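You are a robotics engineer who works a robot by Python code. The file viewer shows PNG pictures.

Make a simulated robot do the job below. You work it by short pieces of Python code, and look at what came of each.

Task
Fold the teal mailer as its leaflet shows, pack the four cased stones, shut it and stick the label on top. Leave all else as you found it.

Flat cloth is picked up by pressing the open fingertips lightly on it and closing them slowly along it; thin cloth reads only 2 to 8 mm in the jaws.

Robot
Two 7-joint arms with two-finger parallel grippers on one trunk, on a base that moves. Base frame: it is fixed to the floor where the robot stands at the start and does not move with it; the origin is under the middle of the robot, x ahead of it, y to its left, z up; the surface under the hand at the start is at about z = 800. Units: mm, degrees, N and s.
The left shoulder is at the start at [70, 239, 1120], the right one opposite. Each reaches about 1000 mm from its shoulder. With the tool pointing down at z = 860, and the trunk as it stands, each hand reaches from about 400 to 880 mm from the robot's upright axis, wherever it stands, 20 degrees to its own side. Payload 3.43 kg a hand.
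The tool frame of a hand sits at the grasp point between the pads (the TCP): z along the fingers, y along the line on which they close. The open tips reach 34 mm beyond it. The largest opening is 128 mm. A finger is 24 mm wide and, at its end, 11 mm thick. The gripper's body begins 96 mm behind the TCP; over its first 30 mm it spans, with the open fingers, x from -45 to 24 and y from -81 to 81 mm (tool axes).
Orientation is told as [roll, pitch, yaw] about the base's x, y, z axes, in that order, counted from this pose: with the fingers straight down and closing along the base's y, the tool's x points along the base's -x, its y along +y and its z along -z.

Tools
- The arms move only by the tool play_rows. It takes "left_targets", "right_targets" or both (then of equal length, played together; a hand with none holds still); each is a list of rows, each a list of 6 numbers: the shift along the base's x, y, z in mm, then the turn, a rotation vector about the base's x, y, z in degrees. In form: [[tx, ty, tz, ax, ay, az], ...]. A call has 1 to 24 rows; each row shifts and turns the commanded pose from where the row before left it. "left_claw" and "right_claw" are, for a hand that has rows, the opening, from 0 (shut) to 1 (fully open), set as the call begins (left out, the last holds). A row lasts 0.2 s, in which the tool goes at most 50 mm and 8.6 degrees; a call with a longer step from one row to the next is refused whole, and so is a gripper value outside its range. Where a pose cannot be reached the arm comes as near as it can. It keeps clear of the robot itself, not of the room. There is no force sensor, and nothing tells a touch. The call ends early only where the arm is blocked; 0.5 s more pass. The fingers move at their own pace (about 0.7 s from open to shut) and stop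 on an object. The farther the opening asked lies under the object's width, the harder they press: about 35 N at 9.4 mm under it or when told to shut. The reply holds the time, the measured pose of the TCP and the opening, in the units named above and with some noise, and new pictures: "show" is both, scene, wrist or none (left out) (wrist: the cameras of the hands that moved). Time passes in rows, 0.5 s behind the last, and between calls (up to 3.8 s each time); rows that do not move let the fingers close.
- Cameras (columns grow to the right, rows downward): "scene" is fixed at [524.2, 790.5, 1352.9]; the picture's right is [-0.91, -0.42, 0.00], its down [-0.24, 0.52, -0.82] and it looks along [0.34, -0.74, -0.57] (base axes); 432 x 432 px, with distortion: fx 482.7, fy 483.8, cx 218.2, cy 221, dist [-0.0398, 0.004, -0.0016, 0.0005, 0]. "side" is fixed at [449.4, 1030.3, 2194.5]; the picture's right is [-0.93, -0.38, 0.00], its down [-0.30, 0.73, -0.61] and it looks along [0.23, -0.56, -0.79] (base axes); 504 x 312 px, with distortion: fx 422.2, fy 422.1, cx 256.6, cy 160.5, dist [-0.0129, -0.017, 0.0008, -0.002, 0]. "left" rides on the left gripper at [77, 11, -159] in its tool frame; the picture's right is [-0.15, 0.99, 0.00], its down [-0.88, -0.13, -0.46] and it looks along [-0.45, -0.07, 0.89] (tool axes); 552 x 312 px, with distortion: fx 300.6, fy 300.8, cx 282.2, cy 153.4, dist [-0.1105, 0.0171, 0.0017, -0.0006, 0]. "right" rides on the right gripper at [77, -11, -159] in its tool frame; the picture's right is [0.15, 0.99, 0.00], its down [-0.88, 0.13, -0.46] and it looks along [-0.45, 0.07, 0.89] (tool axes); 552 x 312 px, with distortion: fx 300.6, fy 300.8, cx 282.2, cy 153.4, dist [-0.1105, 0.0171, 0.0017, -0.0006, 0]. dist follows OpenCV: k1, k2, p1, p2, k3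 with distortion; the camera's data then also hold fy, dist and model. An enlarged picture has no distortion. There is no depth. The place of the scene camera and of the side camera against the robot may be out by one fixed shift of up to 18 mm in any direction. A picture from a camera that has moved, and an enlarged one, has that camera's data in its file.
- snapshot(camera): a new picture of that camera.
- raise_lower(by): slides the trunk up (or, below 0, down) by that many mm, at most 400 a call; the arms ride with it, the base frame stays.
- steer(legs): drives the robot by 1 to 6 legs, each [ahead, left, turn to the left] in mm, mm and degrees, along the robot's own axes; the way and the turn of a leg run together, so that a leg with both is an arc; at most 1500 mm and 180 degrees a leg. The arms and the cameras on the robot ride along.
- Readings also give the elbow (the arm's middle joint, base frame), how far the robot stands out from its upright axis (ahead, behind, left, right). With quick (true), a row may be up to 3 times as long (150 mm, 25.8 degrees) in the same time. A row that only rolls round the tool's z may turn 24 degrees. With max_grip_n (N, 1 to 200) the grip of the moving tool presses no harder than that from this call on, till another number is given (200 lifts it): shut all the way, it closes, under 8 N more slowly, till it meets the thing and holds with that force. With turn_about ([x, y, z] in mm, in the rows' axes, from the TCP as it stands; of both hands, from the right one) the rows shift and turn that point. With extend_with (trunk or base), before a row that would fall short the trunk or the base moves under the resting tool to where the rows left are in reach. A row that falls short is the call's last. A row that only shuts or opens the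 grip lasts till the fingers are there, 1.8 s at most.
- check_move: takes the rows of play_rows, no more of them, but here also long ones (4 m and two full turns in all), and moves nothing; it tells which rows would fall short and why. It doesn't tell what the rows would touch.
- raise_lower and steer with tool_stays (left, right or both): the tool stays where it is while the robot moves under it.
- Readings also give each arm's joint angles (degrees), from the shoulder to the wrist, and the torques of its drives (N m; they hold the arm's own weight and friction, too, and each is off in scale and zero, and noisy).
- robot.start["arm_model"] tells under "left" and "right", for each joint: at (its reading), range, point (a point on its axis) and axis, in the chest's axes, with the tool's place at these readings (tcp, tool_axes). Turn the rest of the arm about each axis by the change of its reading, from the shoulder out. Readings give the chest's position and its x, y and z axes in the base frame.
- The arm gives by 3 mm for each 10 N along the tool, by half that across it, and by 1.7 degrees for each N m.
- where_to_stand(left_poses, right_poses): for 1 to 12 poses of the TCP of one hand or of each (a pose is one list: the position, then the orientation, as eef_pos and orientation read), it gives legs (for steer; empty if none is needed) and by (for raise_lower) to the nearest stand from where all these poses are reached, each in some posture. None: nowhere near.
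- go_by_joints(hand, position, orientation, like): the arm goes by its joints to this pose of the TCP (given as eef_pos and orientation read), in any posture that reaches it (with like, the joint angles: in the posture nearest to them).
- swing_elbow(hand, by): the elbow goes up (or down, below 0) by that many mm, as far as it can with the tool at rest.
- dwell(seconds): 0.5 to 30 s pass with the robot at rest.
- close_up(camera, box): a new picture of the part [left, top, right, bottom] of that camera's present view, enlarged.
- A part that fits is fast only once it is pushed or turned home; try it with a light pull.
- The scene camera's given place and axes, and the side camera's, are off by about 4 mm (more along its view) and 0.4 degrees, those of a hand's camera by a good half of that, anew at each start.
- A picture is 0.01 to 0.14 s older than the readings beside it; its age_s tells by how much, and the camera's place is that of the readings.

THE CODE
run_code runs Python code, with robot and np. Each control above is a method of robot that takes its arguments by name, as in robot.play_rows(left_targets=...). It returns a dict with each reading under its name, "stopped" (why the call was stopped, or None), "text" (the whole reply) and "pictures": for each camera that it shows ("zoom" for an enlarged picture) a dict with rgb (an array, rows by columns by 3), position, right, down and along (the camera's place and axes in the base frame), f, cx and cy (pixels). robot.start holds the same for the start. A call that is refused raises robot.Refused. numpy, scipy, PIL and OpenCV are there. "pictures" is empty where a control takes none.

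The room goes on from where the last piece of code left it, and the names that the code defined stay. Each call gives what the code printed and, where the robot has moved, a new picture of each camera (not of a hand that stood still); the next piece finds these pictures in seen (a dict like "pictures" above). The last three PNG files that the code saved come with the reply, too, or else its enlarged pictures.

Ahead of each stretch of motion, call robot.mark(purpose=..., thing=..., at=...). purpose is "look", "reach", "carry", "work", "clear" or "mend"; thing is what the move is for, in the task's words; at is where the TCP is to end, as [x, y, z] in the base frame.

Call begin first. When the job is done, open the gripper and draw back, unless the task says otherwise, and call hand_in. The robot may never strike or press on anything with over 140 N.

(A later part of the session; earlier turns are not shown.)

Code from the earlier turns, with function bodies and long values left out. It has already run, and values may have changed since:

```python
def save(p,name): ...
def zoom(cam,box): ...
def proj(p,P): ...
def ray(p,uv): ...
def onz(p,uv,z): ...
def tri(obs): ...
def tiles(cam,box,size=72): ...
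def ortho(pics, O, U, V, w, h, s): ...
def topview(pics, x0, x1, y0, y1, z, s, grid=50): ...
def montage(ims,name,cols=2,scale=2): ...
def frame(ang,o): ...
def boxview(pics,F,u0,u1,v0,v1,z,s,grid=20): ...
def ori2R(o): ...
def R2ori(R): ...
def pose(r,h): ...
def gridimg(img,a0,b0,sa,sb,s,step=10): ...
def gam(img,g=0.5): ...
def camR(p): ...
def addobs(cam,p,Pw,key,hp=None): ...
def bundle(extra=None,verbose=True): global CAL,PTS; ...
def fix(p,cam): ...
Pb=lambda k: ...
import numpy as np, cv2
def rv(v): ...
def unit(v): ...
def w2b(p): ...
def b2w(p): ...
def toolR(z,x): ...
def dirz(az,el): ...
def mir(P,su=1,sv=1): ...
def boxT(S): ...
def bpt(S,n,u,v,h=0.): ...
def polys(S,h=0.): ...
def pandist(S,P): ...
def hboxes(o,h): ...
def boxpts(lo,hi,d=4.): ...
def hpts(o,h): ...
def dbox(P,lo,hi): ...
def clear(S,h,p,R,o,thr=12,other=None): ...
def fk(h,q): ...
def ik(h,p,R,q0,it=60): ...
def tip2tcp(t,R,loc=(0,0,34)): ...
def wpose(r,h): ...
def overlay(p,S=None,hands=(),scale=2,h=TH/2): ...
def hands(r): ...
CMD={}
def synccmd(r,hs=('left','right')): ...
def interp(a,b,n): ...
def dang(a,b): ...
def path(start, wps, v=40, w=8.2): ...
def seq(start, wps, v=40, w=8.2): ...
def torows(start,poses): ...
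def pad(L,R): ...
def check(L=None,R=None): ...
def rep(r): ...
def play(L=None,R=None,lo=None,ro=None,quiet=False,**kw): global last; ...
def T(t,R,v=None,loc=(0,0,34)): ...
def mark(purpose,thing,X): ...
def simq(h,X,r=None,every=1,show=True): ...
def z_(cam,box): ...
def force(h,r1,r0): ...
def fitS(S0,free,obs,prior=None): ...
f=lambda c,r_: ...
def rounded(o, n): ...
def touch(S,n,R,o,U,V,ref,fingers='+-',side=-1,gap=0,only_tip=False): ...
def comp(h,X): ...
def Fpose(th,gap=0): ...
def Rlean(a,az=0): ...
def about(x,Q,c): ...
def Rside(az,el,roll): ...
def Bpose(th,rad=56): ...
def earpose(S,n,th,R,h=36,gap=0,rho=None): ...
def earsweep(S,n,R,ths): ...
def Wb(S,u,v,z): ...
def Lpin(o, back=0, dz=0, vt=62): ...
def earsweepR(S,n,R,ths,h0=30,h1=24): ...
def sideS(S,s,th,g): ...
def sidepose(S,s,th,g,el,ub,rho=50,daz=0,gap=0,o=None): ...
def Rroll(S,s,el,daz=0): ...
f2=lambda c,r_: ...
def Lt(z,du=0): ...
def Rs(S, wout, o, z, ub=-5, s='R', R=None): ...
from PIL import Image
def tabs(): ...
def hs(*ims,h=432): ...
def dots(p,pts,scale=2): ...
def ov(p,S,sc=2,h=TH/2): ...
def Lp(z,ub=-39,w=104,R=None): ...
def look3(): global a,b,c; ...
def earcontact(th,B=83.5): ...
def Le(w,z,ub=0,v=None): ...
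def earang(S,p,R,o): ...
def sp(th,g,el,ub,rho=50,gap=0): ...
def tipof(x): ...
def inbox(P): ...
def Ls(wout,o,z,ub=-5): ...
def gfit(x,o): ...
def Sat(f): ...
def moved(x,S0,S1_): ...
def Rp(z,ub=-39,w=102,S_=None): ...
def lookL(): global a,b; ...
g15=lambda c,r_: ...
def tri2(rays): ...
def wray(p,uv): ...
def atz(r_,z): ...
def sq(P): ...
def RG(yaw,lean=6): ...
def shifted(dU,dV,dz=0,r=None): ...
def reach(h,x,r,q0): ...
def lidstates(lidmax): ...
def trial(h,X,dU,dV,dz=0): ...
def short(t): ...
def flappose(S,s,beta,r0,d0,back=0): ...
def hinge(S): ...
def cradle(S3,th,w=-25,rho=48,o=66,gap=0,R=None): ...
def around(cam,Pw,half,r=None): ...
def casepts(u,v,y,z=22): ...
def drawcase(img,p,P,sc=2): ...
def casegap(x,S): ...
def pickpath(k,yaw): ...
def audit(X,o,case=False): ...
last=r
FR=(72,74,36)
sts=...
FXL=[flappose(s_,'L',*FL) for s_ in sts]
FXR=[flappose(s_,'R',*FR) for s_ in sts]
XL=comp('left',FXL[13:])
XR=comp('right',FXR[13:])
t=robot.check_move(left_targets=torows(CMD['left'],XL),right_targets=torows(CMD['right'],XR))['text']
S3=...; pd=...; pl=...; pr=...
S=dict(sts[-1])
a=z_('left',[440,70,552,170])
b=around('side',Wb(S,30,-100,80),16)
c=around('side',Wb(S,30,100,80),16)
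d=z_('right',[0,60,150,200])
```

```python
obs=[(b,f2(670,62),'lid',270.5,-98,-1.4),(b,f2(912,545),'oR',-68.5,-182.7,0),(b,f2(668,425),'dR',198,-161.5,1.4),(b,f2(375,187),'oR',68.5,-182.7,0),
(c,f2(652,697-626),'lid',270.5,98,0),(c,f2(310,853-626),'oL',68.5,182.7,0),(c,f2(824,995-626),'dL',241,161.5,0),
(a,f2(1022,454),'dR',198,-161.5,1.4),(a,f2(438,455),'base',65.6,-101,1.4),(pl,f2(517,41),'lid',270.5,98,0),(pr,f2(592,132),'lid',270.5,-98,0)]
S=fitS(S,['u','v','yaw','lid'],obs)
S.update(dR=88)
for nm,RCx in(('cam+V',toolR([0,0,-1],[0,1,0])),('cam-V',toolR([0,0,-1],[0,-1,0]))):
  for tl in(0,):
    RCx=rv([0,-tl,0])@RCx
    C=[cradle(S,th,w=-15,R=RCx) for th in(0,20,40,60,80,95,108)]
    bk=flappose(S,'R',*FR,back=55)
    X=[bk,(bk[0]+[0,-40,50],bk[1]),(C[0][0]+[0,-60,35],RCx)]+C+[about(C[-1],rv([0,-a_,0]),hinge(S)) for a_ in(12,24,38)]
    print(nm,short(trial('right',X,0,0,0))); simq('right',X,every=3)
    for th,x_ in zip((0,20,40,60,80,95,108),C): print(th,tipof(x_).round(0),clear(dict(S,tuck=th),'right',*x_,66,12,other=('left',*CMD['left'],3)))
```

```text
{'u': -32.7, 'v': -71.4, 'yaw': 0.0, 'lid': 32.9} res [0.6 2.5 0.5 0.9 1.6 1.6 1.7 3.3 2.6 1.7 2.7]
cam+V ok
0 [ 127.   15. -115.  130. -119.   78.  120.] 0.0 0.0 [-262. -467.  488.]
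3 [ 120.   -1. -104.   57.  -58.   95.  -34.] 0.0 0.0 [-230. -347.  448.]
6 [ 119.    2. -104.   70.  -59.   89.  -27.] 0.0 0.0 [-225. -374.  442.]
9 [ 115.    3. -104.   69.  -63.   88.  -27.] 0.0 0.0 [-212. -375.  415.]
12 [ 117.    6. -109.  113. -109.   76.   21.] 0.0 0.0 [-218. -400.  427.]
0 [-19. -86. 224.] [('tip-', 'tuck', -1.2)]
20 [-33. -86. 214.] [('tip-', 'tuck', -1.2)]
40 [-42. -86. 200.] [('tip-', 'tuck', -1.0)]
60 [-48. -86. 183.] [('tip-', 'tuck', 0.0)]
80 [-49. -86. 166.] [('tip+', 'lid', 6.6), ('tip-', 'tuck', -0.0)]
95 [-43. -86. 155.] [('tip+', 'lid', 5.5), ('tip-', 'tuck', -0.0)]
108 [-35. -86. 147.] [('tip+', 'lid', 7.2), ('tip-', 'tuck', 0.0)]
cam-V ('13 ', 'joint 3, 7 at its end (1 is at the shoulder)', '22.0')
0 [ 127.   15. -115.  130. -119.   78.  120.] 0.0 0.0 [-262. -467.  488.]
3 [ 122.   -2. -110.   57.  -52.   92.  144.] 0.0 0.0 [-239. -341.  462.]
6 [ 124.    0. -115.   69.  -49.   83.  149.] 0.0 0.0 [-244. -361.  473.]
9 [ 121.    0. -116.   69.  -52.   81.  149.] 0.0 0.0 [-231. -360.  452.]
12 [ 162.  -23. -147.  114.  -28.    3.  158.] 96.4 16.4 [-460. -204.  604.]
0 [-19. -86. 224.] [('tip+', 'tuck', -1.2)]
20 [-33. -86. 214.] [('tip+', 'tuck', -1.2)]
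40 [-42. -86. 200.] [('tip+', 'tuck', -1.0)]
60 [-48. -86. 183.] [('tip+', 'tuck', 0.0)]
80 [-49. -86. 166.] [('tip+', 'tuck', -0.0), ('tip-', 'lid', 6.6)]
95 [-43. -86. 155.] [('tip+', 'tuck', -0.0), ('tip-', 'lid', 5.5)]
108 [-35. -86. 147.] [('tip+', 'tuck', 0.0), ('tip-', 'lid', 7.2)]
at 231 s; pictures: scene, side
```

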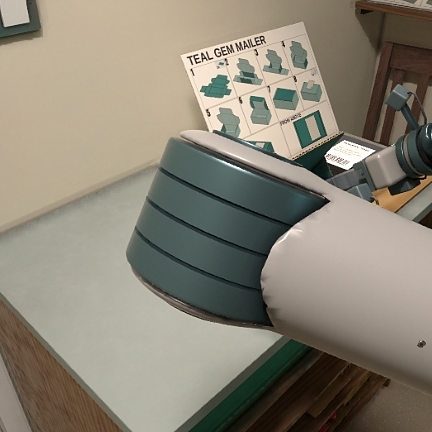

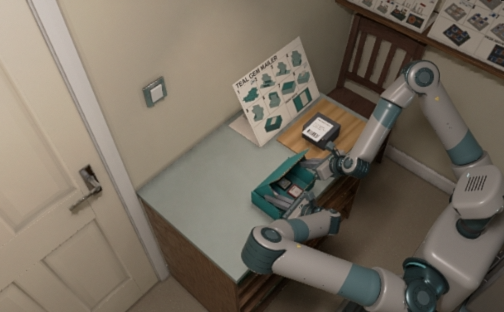

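```python
OC=56; WC=-15
def RCt(t): return rv([0,-t,0])@toolR([0,0,-1],[0,1,0])
print(RCt(20)[:,2].round(2))
def crad(S3,th,rho,t,gap=0):
    R=RCt(t); f_='+' if R[0,1]<0 else '-'; sg=1 if f_=='+' else -1
    rel=90-S3['lid']-th+t   # slope of the tuck against the fingertip's end face
    return touch(dict(S3,tuck=th),'tuck',R,OC,270.5+rho,WC,(0,sg*(OC/2+np.interp(rel,[-8,8],[0,8])),33.5),f_,gap=gap)
TK=[(0,54,8),(15,54,8),(30,53,8),(45,51,7),(60,48,5),(75,45,1),(88,43,-3),(98,42,-7),(106,42,-11)]
C=[crad(S,*k) for k in TK]
for k,x_ in zip(TK,C): print(k,tipof(x_).round(0),clear(dict(S,tuck=k[0]),'right',*x_,OC,9,other=('left',*CMD['left'],3)))
# left way out
xl=CMD['left']; z=xl[1][:,2]
o1=(xl[0]-z*24,xl[1]); o2=(xl[0]-z*48+[0,3,0],xl[1]); o3=T(tipof(o2)+[-6,45,8],rv([0,0,-12])@xl[1]); o4=T(tipof(o2)+[-12,110,25],Rside(-35,24,0))
OUT=[o1,o2,o3,o4]
for x_ in OUT: print(tipof(x_).round(0),clear(dict(S,tuck=106),'left',*x_,12,9))
print(robot.check_move(left_targets=torows(CMD['left'],OUT))['text'])
```

```text
[ 0.34  0.   -0.94]
(0, 54, 8) [-28. -86. 235.] [('tip-', 'tuck', -1.4)]
(15, 54, 8) [-39. -86. 226.] [('tip-', 'tuck', -1.1)]
(30, 53, 8) [-47. -86. 214.] [('tip-', 'tuck', -1.2)]
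(45, 51, 7) [-50. -86. 200.] [('tip-', 'tuck', -1.1)]
(60, 48, 5) [-52. -86. 186.] [('tip-', 'tuck', -0.2)]
(75, 45, 1) [-52. -86. 172.] [('tip+', 'lid', 2.9), ('tip-', 'tuck', 0.0)]
(88, 43, -3) [-46. -86. 161.] [('tip+', 'lid', 0.8), ('tip-', 'tuck', 0.0)]
(98, 42, -7) [-42. -86. 154.] [('tip+', 'lid', -0.6), ('tip-', 'tuck', -0.0)]
(106, 42, -11) [-38. -86. 148.] [('tip+', 'lid', -0.6), ('tip-', 'tuck', 0.0)]
[-51.  23. 103.] [('tip+', 'tuck', 5.6), ('tip+', 'dL', 3.8), ('tip-', 'dL', 5.4)]
[-74.  25. 112.] [('tip+', 'tuck', 6.9), ('tip+', 'dL', 0.8), ('tip-', 'dL', 8.4)]
[-80.  70. 120.] []
[-86. 135. 137.] []
left hand would fall short: row 2, 3, 4 (row 2: joint 4 at its end (1 is at the shoulder); short by 22.0 mm and 0.0 degrees; another posture of the arm reaches the last pose; with extend_with the robot looks for a place from which the rows are in reach)
at 231 s; pictures: scene, side
```

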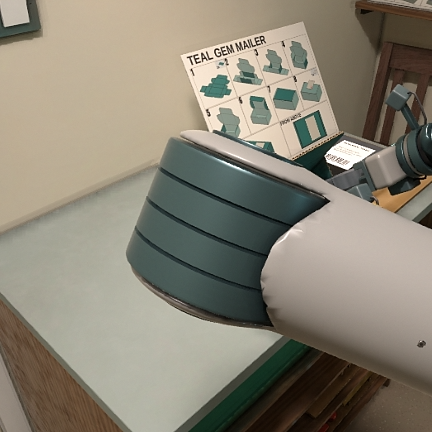

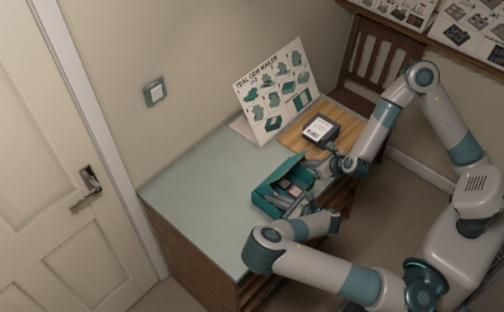

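```python
for d in(30,40,50,60):
    X=[(x_[0]+[d,0,0],x_[1]) for x_ in [xl]+OUT]
    print(d,short(robot.check_move(left_targets=torows(CMD['left'],X))['text']))
    r_=simq('left',X,show=False); print([q.round(0).astype(int).tolist() for q in r_])
```

```text
30 ('4, 5 ', 'joint 4, 5 at its end (1 is at the shoulder)', '34.0')
[[105, 36, -120, 134, -164, 90, 117], [103, 37, -116, 138, -163, 94, 115], [104, 38, -115, 142, -162, 98, 115], [91, 59, -99, 144, -164, 75, 92], [101, 80, -102, 129, -119, 26, 33]]
40 ('4 ', 'joint 4, 5 at its end (1 is at the shoulder)', '34.0')
[[105, 37, -119, 133, -164, 88, 116], [103, 38, -116, 137, -163, 92, 114], [103, 38, -114, 141, -162, 96, 114], [91, 59, -98, 143, -164, 74, 92], [102, 79, -103, 128, -119, 25, 33]]
50 ('4 ', 'joint 5 at its end (1 is at the shoulder)', '35.0')
[[105, 36, -119, 131, -164, 86, 115], [103, 38, -115, 135, -163, 91, 113], [103, 38, -114, 139, -162, 94, 113], [91, 59, -98, 141, -164, 72, 91], [103, 78, -104, 126, -118, 24, 32]]
60 ('4 ', 'joint 5 at its end (1 is at the shoulder)', '35.0')
[[105, 36, -119, 129, -164, 85, 115], [103, 38, -115, 133, -163, 89, 113], [103, 39, -113, 137, -163, 93, 112], [91, 58, -98, 139, -164, 71, 91], [103, 77, -105, 125, -117, 24, 32]]
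at 231 s; pictures: scene, side
```

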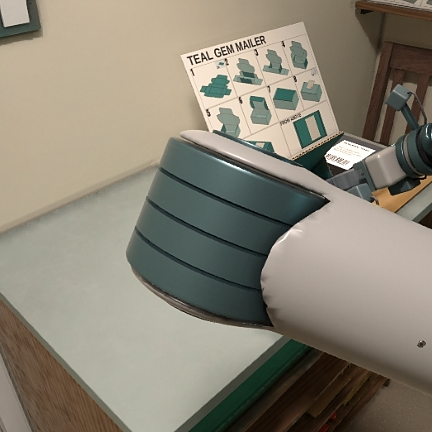

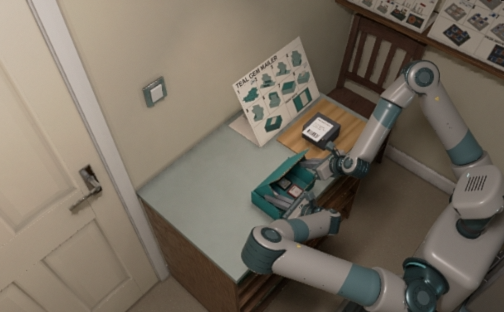

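```python
D=np.array([40.,0,0])
def outpath(xl):
    z=xl[1][:,2]; az=np.degrees(np.arctan2(z[1],z[0])); el=np.degrees(np.arcsin(-z[2]))
    o2=(xl[0]-z*54+[0,3,0],xl[1]); t2=tipof(o2)
    return [(xl[0]-z*26,xl[1]),o2,T(t2+[-3,22,2],Rside(az-5,el+8,0)),T(t2+[-2,55,12],Rside(az-16,el+20,0)),T(t2+[25,100,35],Rside(-42,52,0)),T(t2+[55,110,40],Rside(-65,60,0))]
xl2=(xl[0]+D,xl[1]); OUT=outpath(xl2); S2=dict(S,u=S['u']+40,tuck=106)
XOUT=path(xl2,OUT,v=22,w=7)
for x_ in XOUT: print(tipof(x_).round(0),clear(S2,'left',*x_,12,7))
print(robot.check_move(left_targets=torows(CMD['left'],[xl2]+XOUT))['text']); simq('left',[xl2]+XOUT,every=2)
```

```text
[ -8.  24. 102.] [('tip+', 'tuck', 5.5), ('tip+', 'dL', 3.8), ('fin+', 'tuck', 6.4), ('tip-', 'dL', 5.4)]
[-28.  24. 109.] [('tip+', 'tuck', 6.2), ('tip+', 'dL', 2.1)]
[-40.  31. 114.] [('tip+', 'dL', 0.4)]
[-42.  45. 115.] [('tip+', 'dL', 5.4)]
[-42.  58. 119.] []
[-42.  72. 123.] []
[-39.  84. 127.] []
[-33.  93. 132.] []
[-27. 102. 137.] []
[-22. 112. 142.] []
[-16. 122. 147.] []
[ -9. 127. 150.] []
[ -1. 129. 151.] []
[  7. 132. 152.] []
[ 15. 135. 154.] []
every row is in reach
0 [ 105.   37. -119.  133. -164.   88.  116.] 0.0 0.0 [-253.  323.  322.]
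2 [ 103.   38. -114.  140. -163.   95.  114.] 0.0 0.0 [-257.  332.  311.]
4 [ 102.   47. -106.  141. -153.   86.  100.] 0.0 0.0 [-298.  385.  301.]
6 [ 101.   57.  -96.  136. -134.   71.   78.] 0.0 0.0 [-352.  434.  292.]
8 [ 102.   62.  -91.  128. -115.   62.   51.] 0.0 0.0 [-384.  456.  290.]
10 [101.  64. -88. 117. -95.  60.  23.] 0.0 0.0 [-391.  460.  289.]
12 [100.  61. -85. 105. -81.  66.  -2.] 0.0 0.0 [-376.  451.  290.]
14 [100.  56. -84.  93. -72.  74. -21.] 0.0 0.0 [-345.  428.  294.]
15 [101.  53. -84.  86. -69.  79. -30.] 0.0 0.0 [-328.  414.  300.]
at 231 s; pictures: scene, side
```

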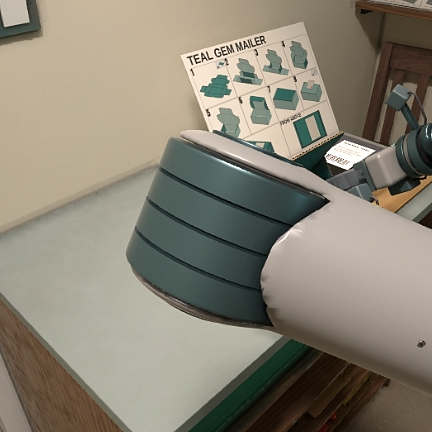

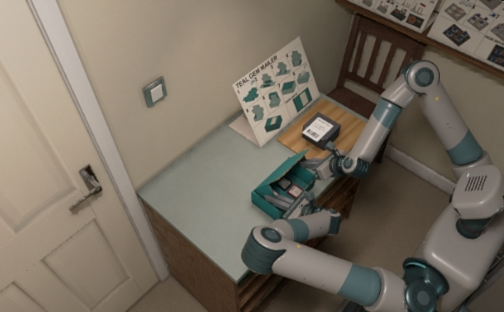

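```python
D=np.array([48.,0,0])
def outpath(xl):
    z=xl[1][:,2]; az=np.degrees(np.arctan2(z[1],z[0])); el=np.degrees(np.arcsin(-z[2]))
    o2=(xl[0]-z*62+[0,3,0],xl[1]); t2=tipof(o2)
    return [(xl[0]-z*30,xl[1]),o2,T(t2+[-1,22,2],Rside(az-5,el+8,0)),T(t2+[2,55,12],Rside(az-16,el+20,0)),T(t2+[25,100,35],Rside(-42,52,0)),T(t2+[55,110,40],Rside(-65,60,0))]
xl2=(xl[0]+D,xl[1]); xr=CMD['right']; xr2=(xr[0]+D,xr[1]); S2=dict(S,u=S['u']+48)
XOUT=path(xl2,outpath(xl2),v=22,w=7)
print(robot.check_move(left_targets=torows(CMD['left'],[xl2]+XOUT))['text'])
C=[crad(S2,*k) for k in TK]
bk=(xr2[0]-xr2[1][:,2]*58,xr2[1]); top=(C[0][0]+[0,0,14],C[0][1]); I=interp(bk,top,20)
XT0=path(xr2,[bk],v=24)
XT=path(bk,comp('right',[T(tipof(bk)+[-6,-50,35],I[4][1]),T(tipof(bk)+[14,-62,95],I[10][1]),T(tipof(top)+[-5,-85,22],I[15][1]),top]),v=36,w=8.2)
for i,x_ in enumerate(XT0+XT):
    c_=clear(S2,'right',*x_,14 if i<len(XT0) else OC,10,other=('left',*xl2,3))
    if c_: print(i,tipof(x_).round(0),c_)
Xall=[xr2]+XT0[-1:]+XT[2::3]+[XT[-1]]+C+[about(C[-1],rv([0,-a_,0]),hinge(S2)) for a_ in(12,24,35)]
print(len(XT),robot.check_move(left_targets=torows(CMD['left'],[xl2]*len(Xall)),right_targets=torows(CMD['right'],Xall))['text'])
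```

```text
every row is in reach
0 [  -5. -166.  129.] [('tip+', 'dR', -0.6), ('tip-', 'dR', 8.9)]
1 [ -20. -166.  141.] [('tip+', 'dR', 4.4)]
14 [  19. -120.  257.] [('tip-', 'tuck', 8.8)]
15 [ 21. -88. 249.] [('tip-', 'tuck', 6.3)]
13 every row is in reach
at 231 s; pictures: scene, side
```

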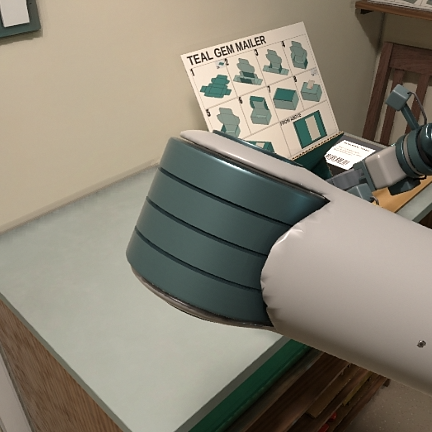

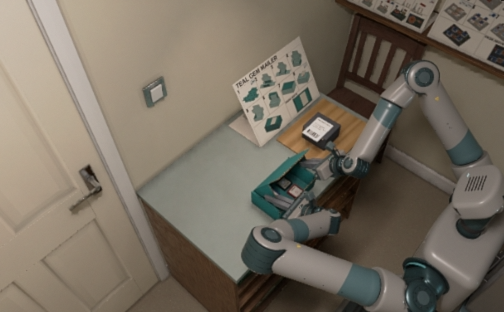

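```python
XL=[(xl[0]+D*f_,xl[1]) for f_ in(.15,.5,.85,1)]; XR=[(xr[0]+D*f_,xr[1]) for f_ in(.15,.5,.85,1)]
mark('carry','mailer, further onto the table',XL)
play(L=XL+[XL[-1]],R=XR+[XR[-1]],lo=0,max_grip_n=200,quiet=True); S=S2
mark('clear','right dust flap',XT0); play(R=XT0,ro=20,quiet=True)
mark('reach','tuck flap of the lid',XT); play(R=XT+[XT[-1]],ro=OC)
r6=last
pr=z_('right',[0,0,552,312]); pl=z_('left',[0,0,552,312]); pd=around('side',Wb(S,0,0,120),50)
Image.fromarray(ov(pr,S)).save('m1.png'); Image.fromarray(ov(pl,S)).save('m2.png'); Image.fromarray(ov(pd,S)).save('m3.png')
```

```text
left tip [17.6 23.7 96.6] err [-1.5 -1.   1.6] rot [0.1 0.2 0.3] open 2.2 q [112, 33, -127, 132, -162, 86, 123] elb [-247.  302.  359.]
right tip [ 21.3 -86.9 247.9] err [ 0.7  0.7 -1.2] rot [ 0.1 -0.  -0.2] open 55.8 q [124, -2, -109, 55, -58, 90, -37] elb [-244. -341.  471.]
t 237.0 stopped None chest [-669. -147.  242.]
at 237 s; pictures: scene, right, left, side, m1.png, m2.png, m3.png
```

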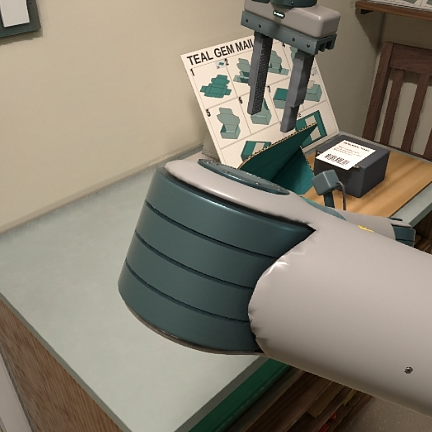

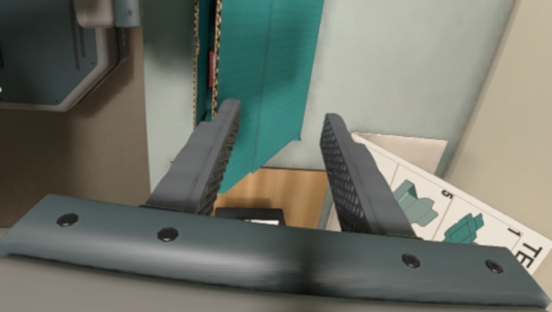

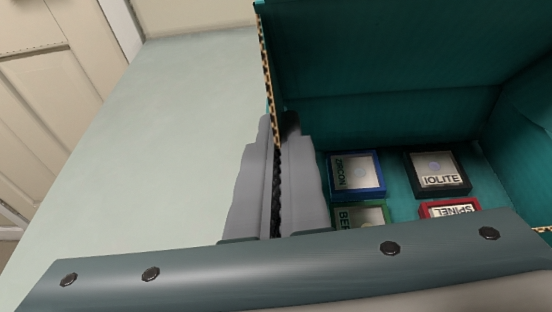

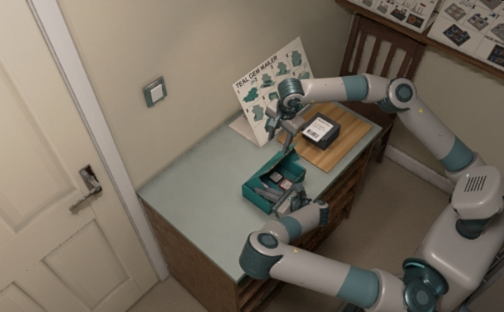

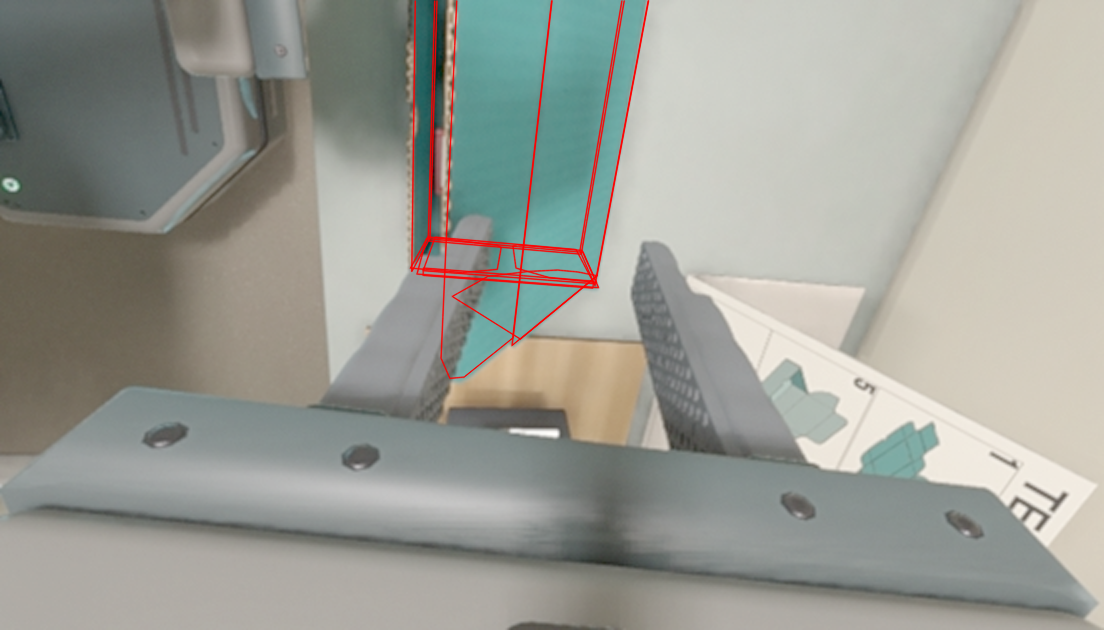

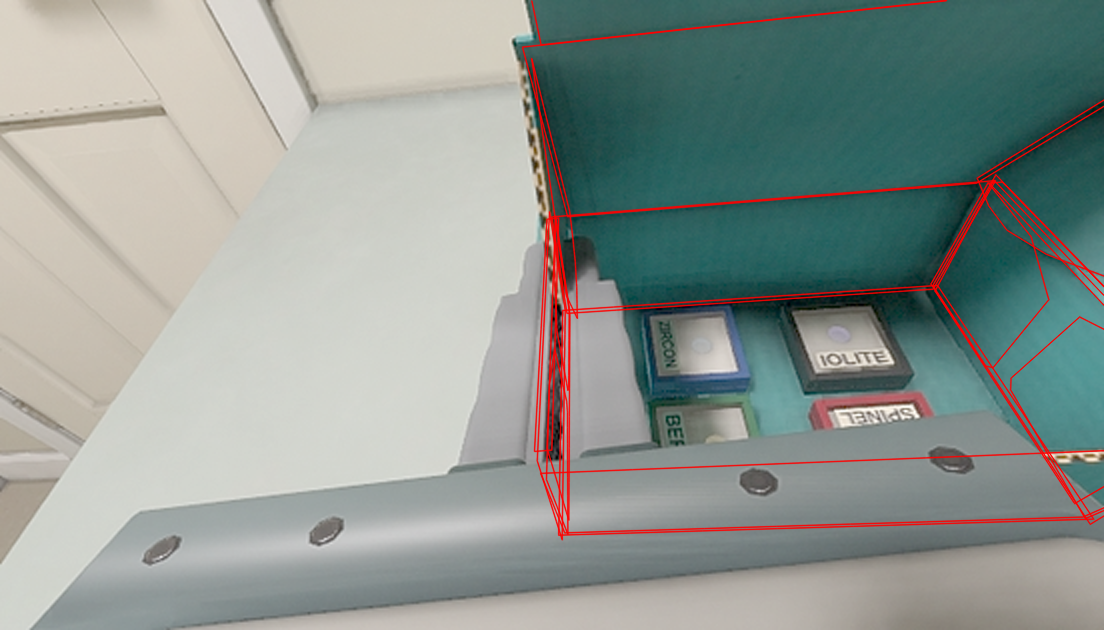

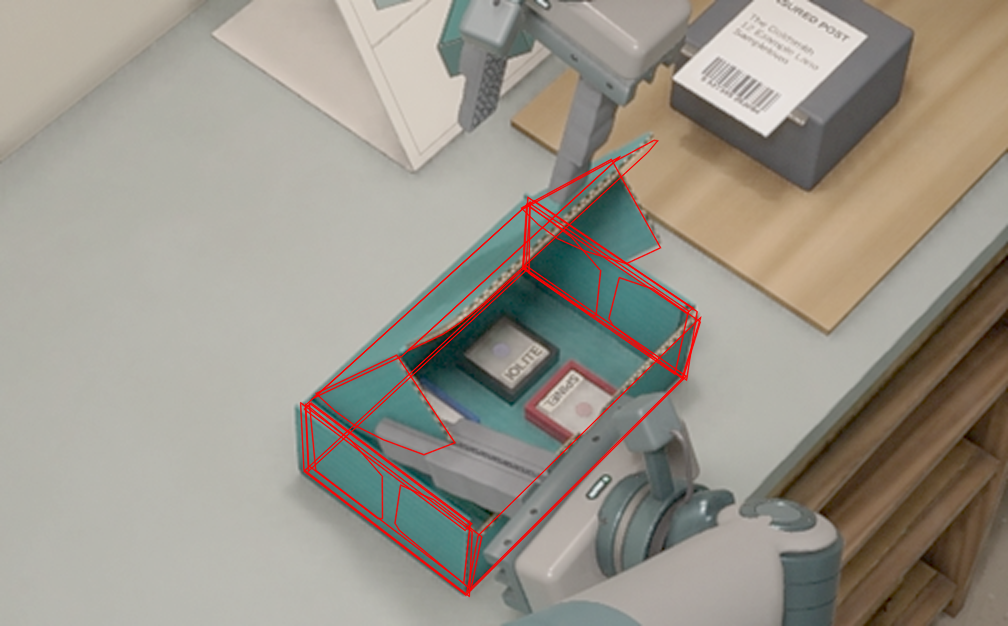

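```python
X=path(CMD['right'],comp('right',C[:5]),v=12)
mark('work','tuck flap of the lid',comp('right',C))
play(R=X+[X[-1]])
print(force('right',last,r6),force('left',last,r6))
S3=dict(S,tuck=60)
pr=z_('right',[0,0,552,312]); pl=z_('left',[0,0,552,312]); pd=around('side',Wb(S,0,0,120),50)
Image.fromarray(ov(pr,S3)).save('m1.png'); Image.fromarray(ov(pl,S3)).save('m2.png'); Image.fromarray(ov(pd,S3)).save('m3.png')
```

```text
left tip [18.  24.4 96.4] err [-1.1 -0.3  1.3] rot [0.2 0.1 0.3] open 2.2 q [111, 33, -127, 132, -162, 86, 123] elb [-247.  302.  359.]
right tip [ -4.7 -85.7 186.1] err [-1.1  1.8  0.6] rot [ 0.3  0.4 -0.1] open 55.9 q [122, 0, -111, 65, -57, 84, -32] elb [-233. -358.  459.]
t 238.7 stopped None chest [-671. -149.  242.]
[ 1.9  0.2 -4.3] [-0.8 -0.1  1.6]
at 239 s; pictures: scene, right, side, m1.png, m2.png, m3.png
```

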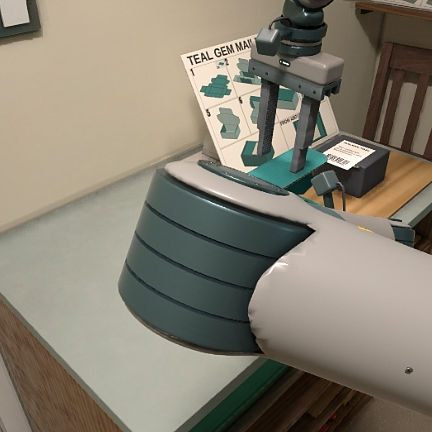

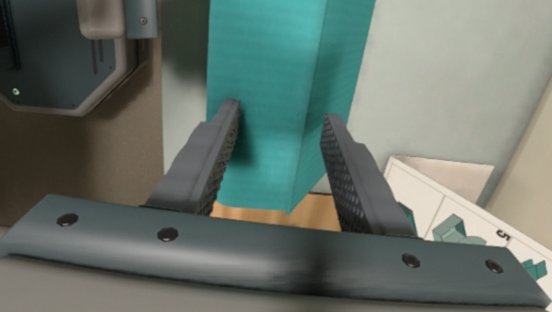

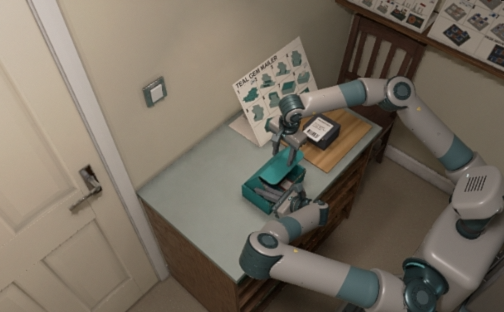

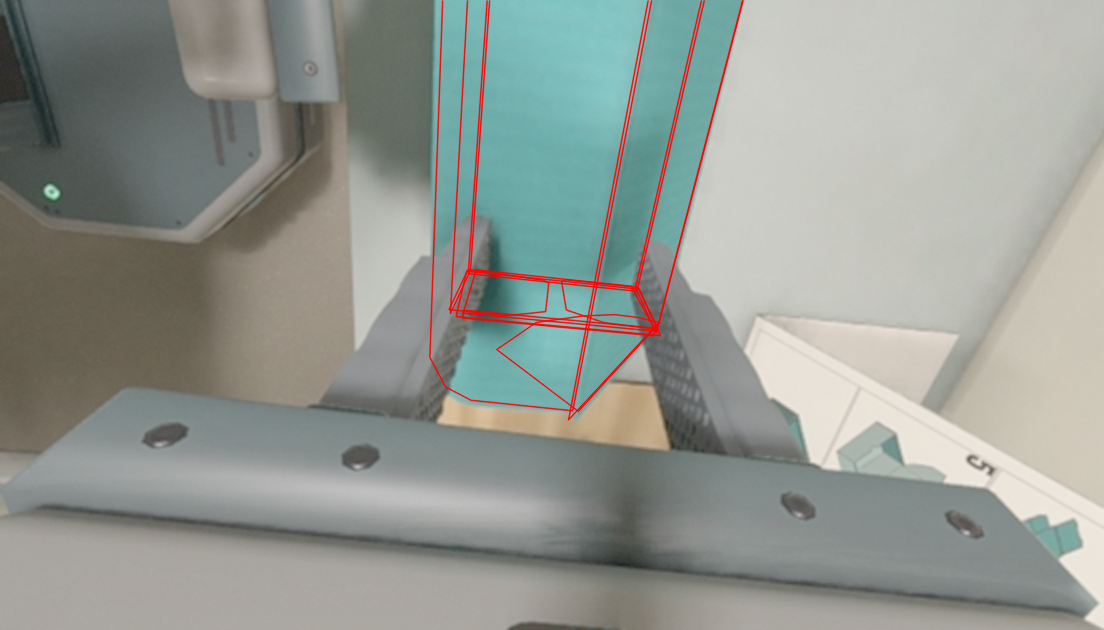

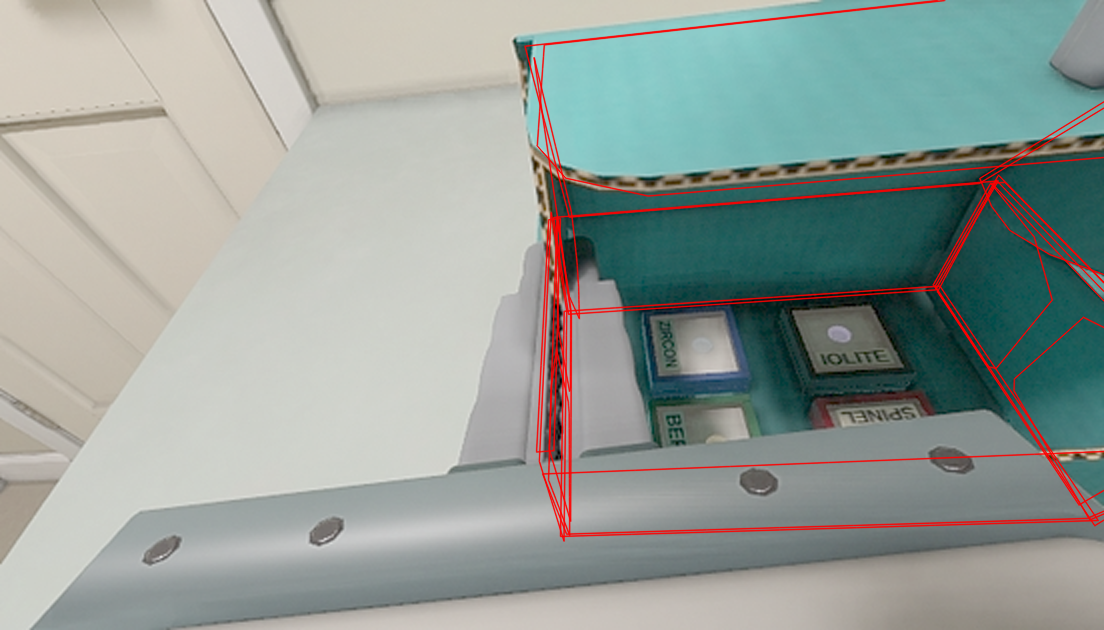

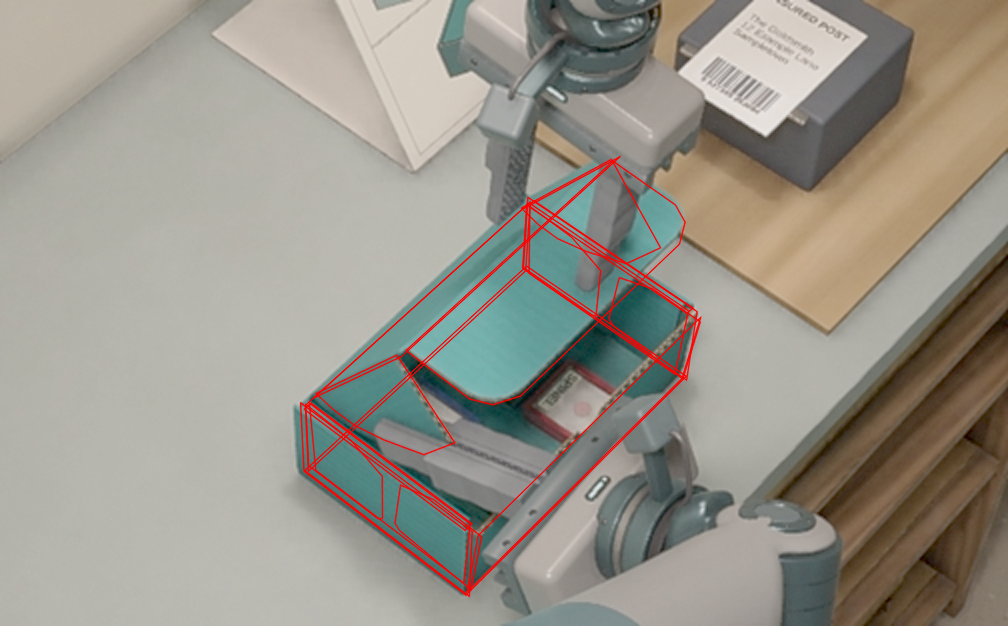

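```python
X=path(CMD['right'],comp('right',C[5:]),v=10,w=5)
play(R=X+[X[-1]])
print(force('right',last,r6),force('left',last,r6))
S3=dict(S,tuck=106)
pr=z_('right',[0,0,552,312]); pl=z_('left',[0,0,552,312]); pd=around('side',Wb(S,0,0,120),35)
Image.fromarray(ov(pr,S3)).save('m1.png'); Image.fromarray(ov(pl,S3)).save('m2.png'); Image.fromarray(ov(pd,S3)).save('m3.png')
```

```text
left tip [19.7 24.4 95.8] err [ 0.6 -0.3  0.6] rot [ 0.3 -0.1  0.4] open 2.2 q [111, 33, -127, 132, -162, 86, 123] elb [-249.  302.  363.]
right tip [ 11.1 -86.4 149.8] err [0.7 1.3 2.6] rot [ 0.  -0.3  0.1] open 56.6 q [111, -8, -111, 37, -52, 101, -46] elb [-209. -295.  385.]
t 240.3 stopped None chest [-670. -148.  242.]
[-2.5  0.3 -6.3] [-2.3 -0.7  2.5]
at 240 s; pictures: scene, right, side, m1.png, m2.png, m3.png
```

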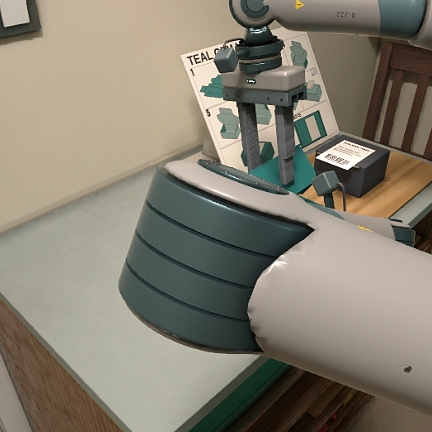

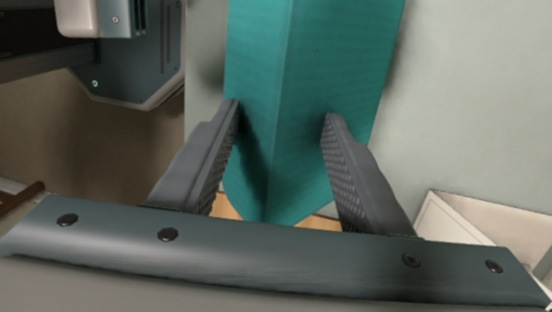

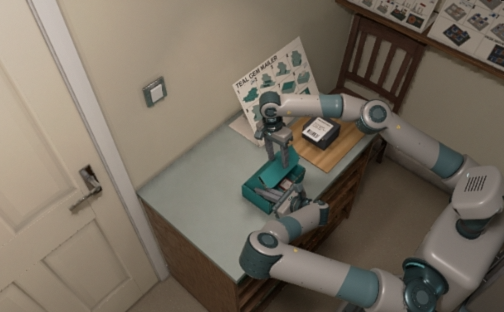

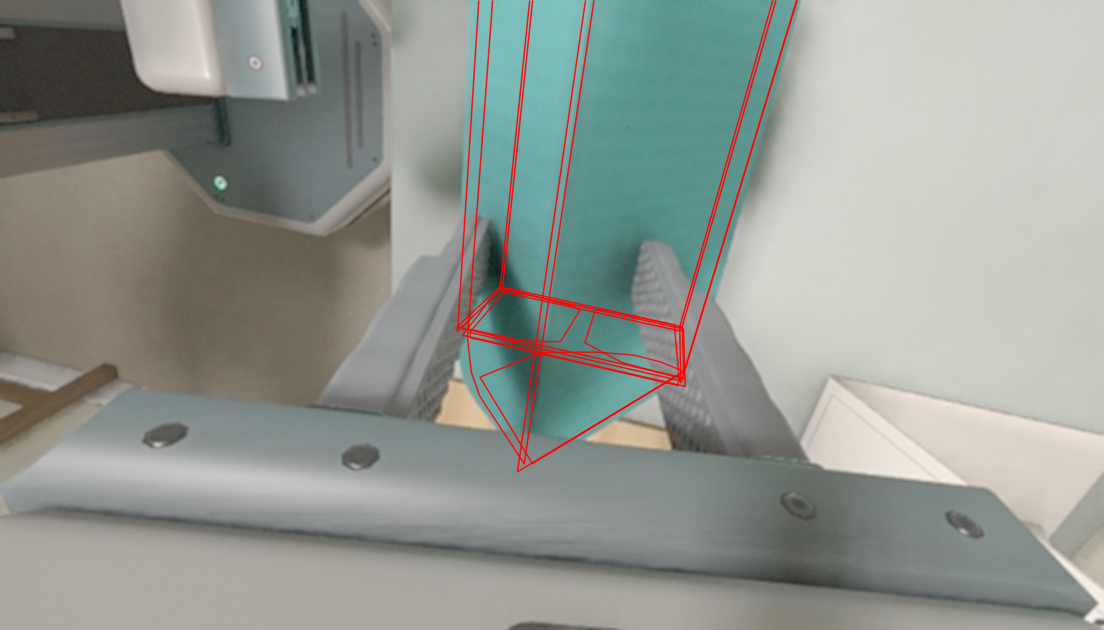

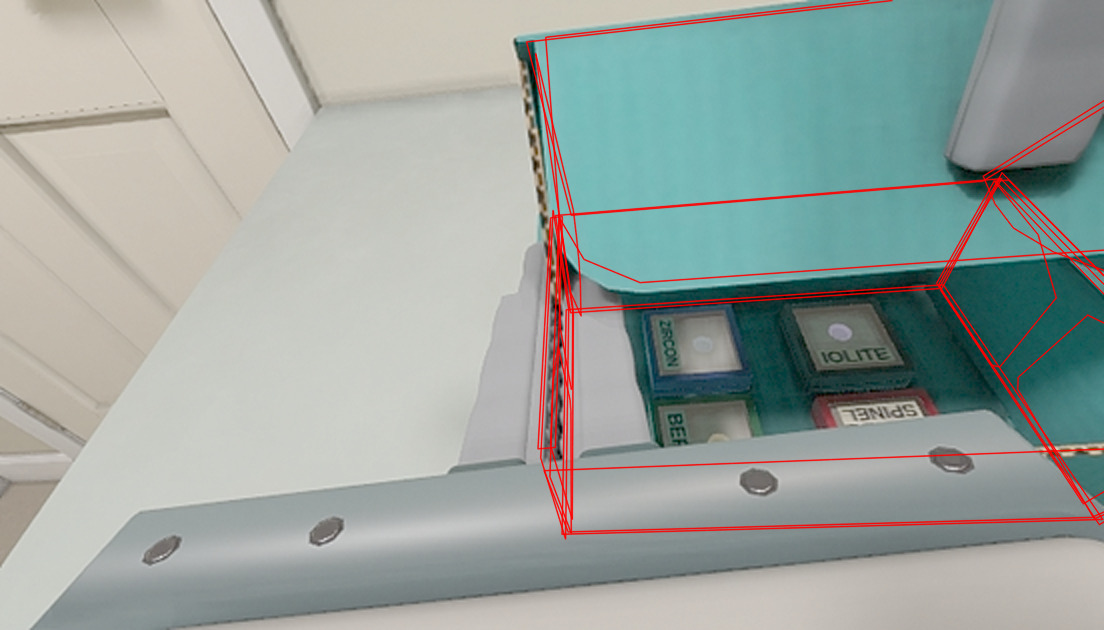

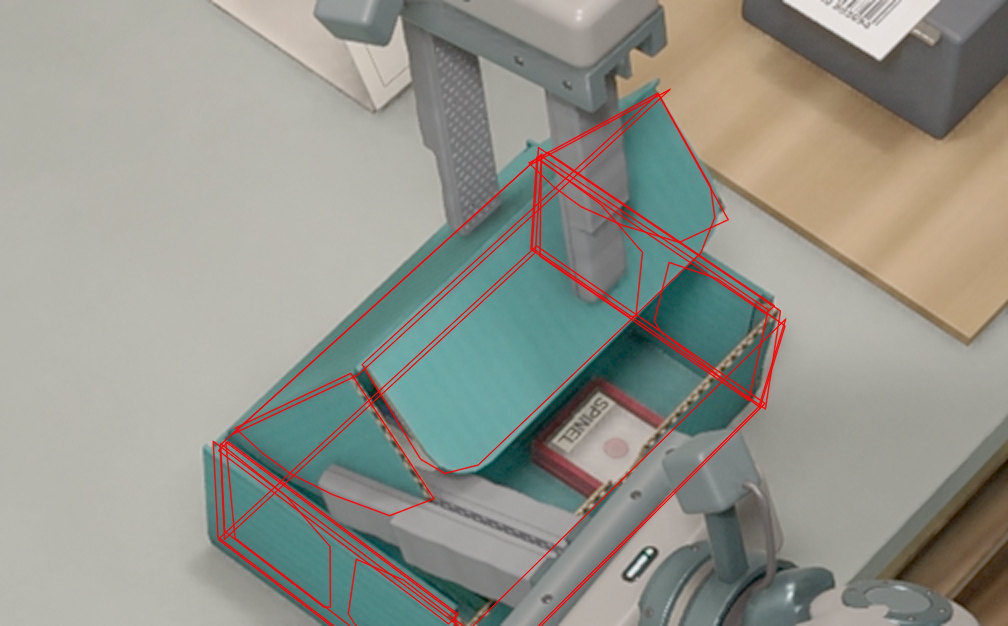

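```python
xl=CMD['left']; x0=(xl[0]+[0,3,-2],xl[1])
XOUT=[x0]+path(x0,outpath(x0),v=22,w=7)
t=robot.check_move(left_targets=torows(CMD['left'],XOUT))['text']; print(t)
pR,RR=wpose(last,'right')
for x_ in XOUT:
    c_=clear(None,'left',*x_,10,7,other=('right',pR,RR,56))
    if c_: print(c_)
if 'every row' in t:
    mark('clear','left dust flap',XOUT); play(L=XOUT+[XOUT[-1]],lo=9.5)
    print(force('right',last,r6))
    pr=z_('right',[0,0,552,312]); pl=z_('left',[0,0,552,312]); pd=around('side',Wb(S,0,0,120),35)
    Image.fromarray(ov(pr,S3)).save('m1.png'); Image.fromarray(ov(pl,S3)).save('m2.png'); Image.fromarray(ov(pd,S3)).save('m3.png')
```

```text
every row is in reach
left tip [ 16.3 137.6 155.2] err [ 0.2 -0.1  0.8] rot [-0.2 -0.2  0.2] open 10.1 q [119, 52, -112, 87, -56, 67, -36] elb [-348.  414.  372.]
right tip [ 11.2 -86.2 149.1] err [0.8 1.5 1.9] rot [ 0.  -0.2  0.1] open 56.5 q [111, -8, -111, 38, -52, 101, -46] elb [-208. -297.  384.]
t 244.1 stopped None chest [-669. -146.  244.]
[-1.3  0.7 -4.6]
at 244 s; pictures: scene, left, side, m1.png, m2.png, m3.png
```

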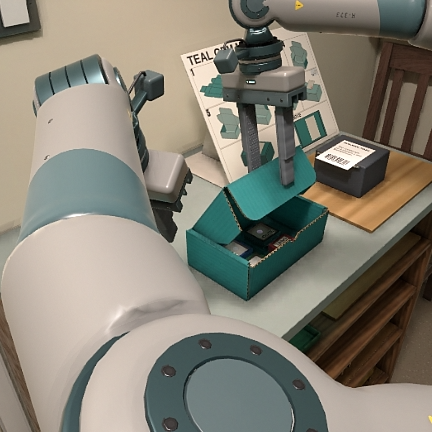

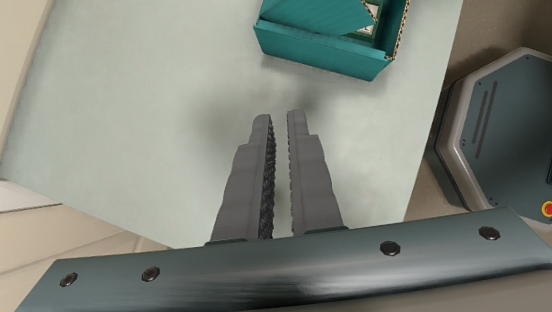

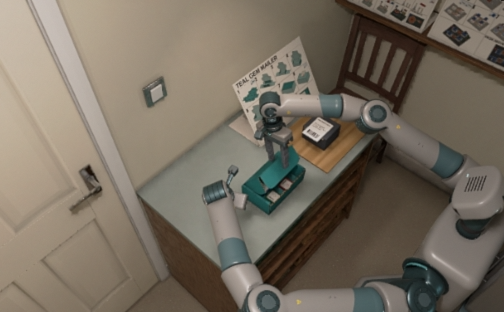

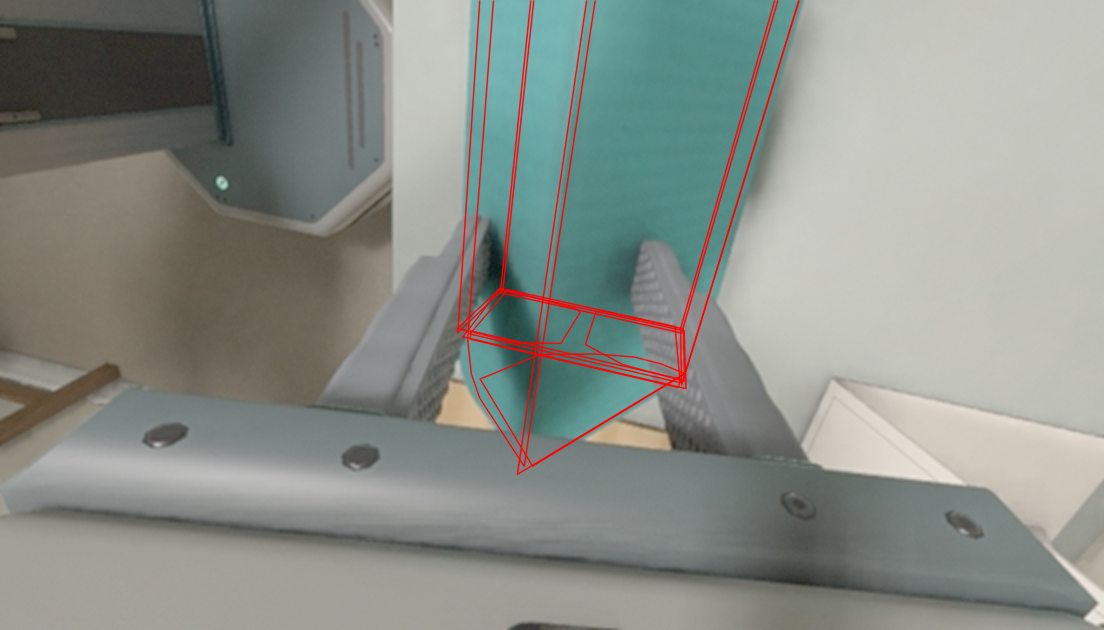

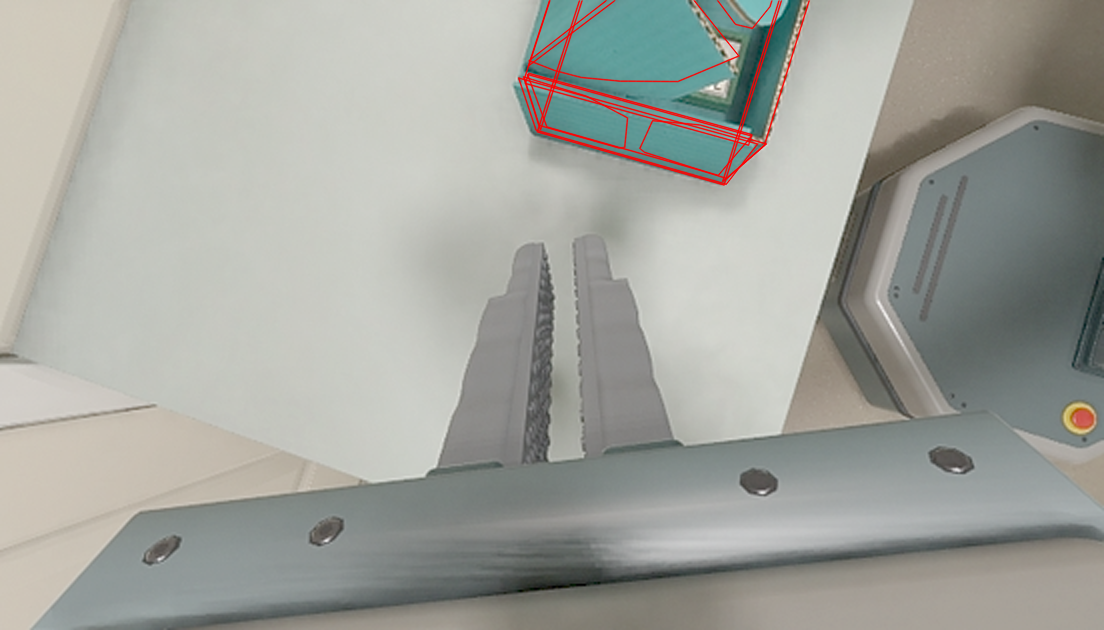

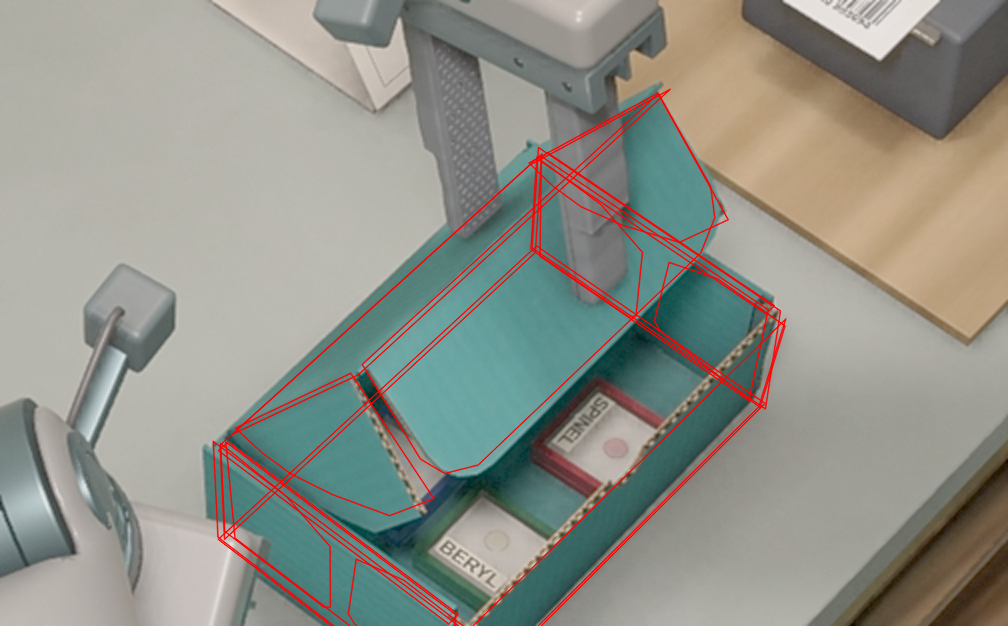

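```python
ps=z_('scene',[178,150,338,310]); a=around('left',Wb(S,15,100,78),40)
Image.fromarray(cv2.resize(gam(ps['rgb']),None,fx=3,fy=3,interpolation=cv2.INTER_CUBIC)).save('m1.png'); Image.fromarray(cv2.resize(gam(a['rgb']),None,fx=2,fy=2,interpolation=cv2.INTER_CUBIC)).save('m2.png')
```

```text
at 244 s; pictures: m1.png, m2.png
```

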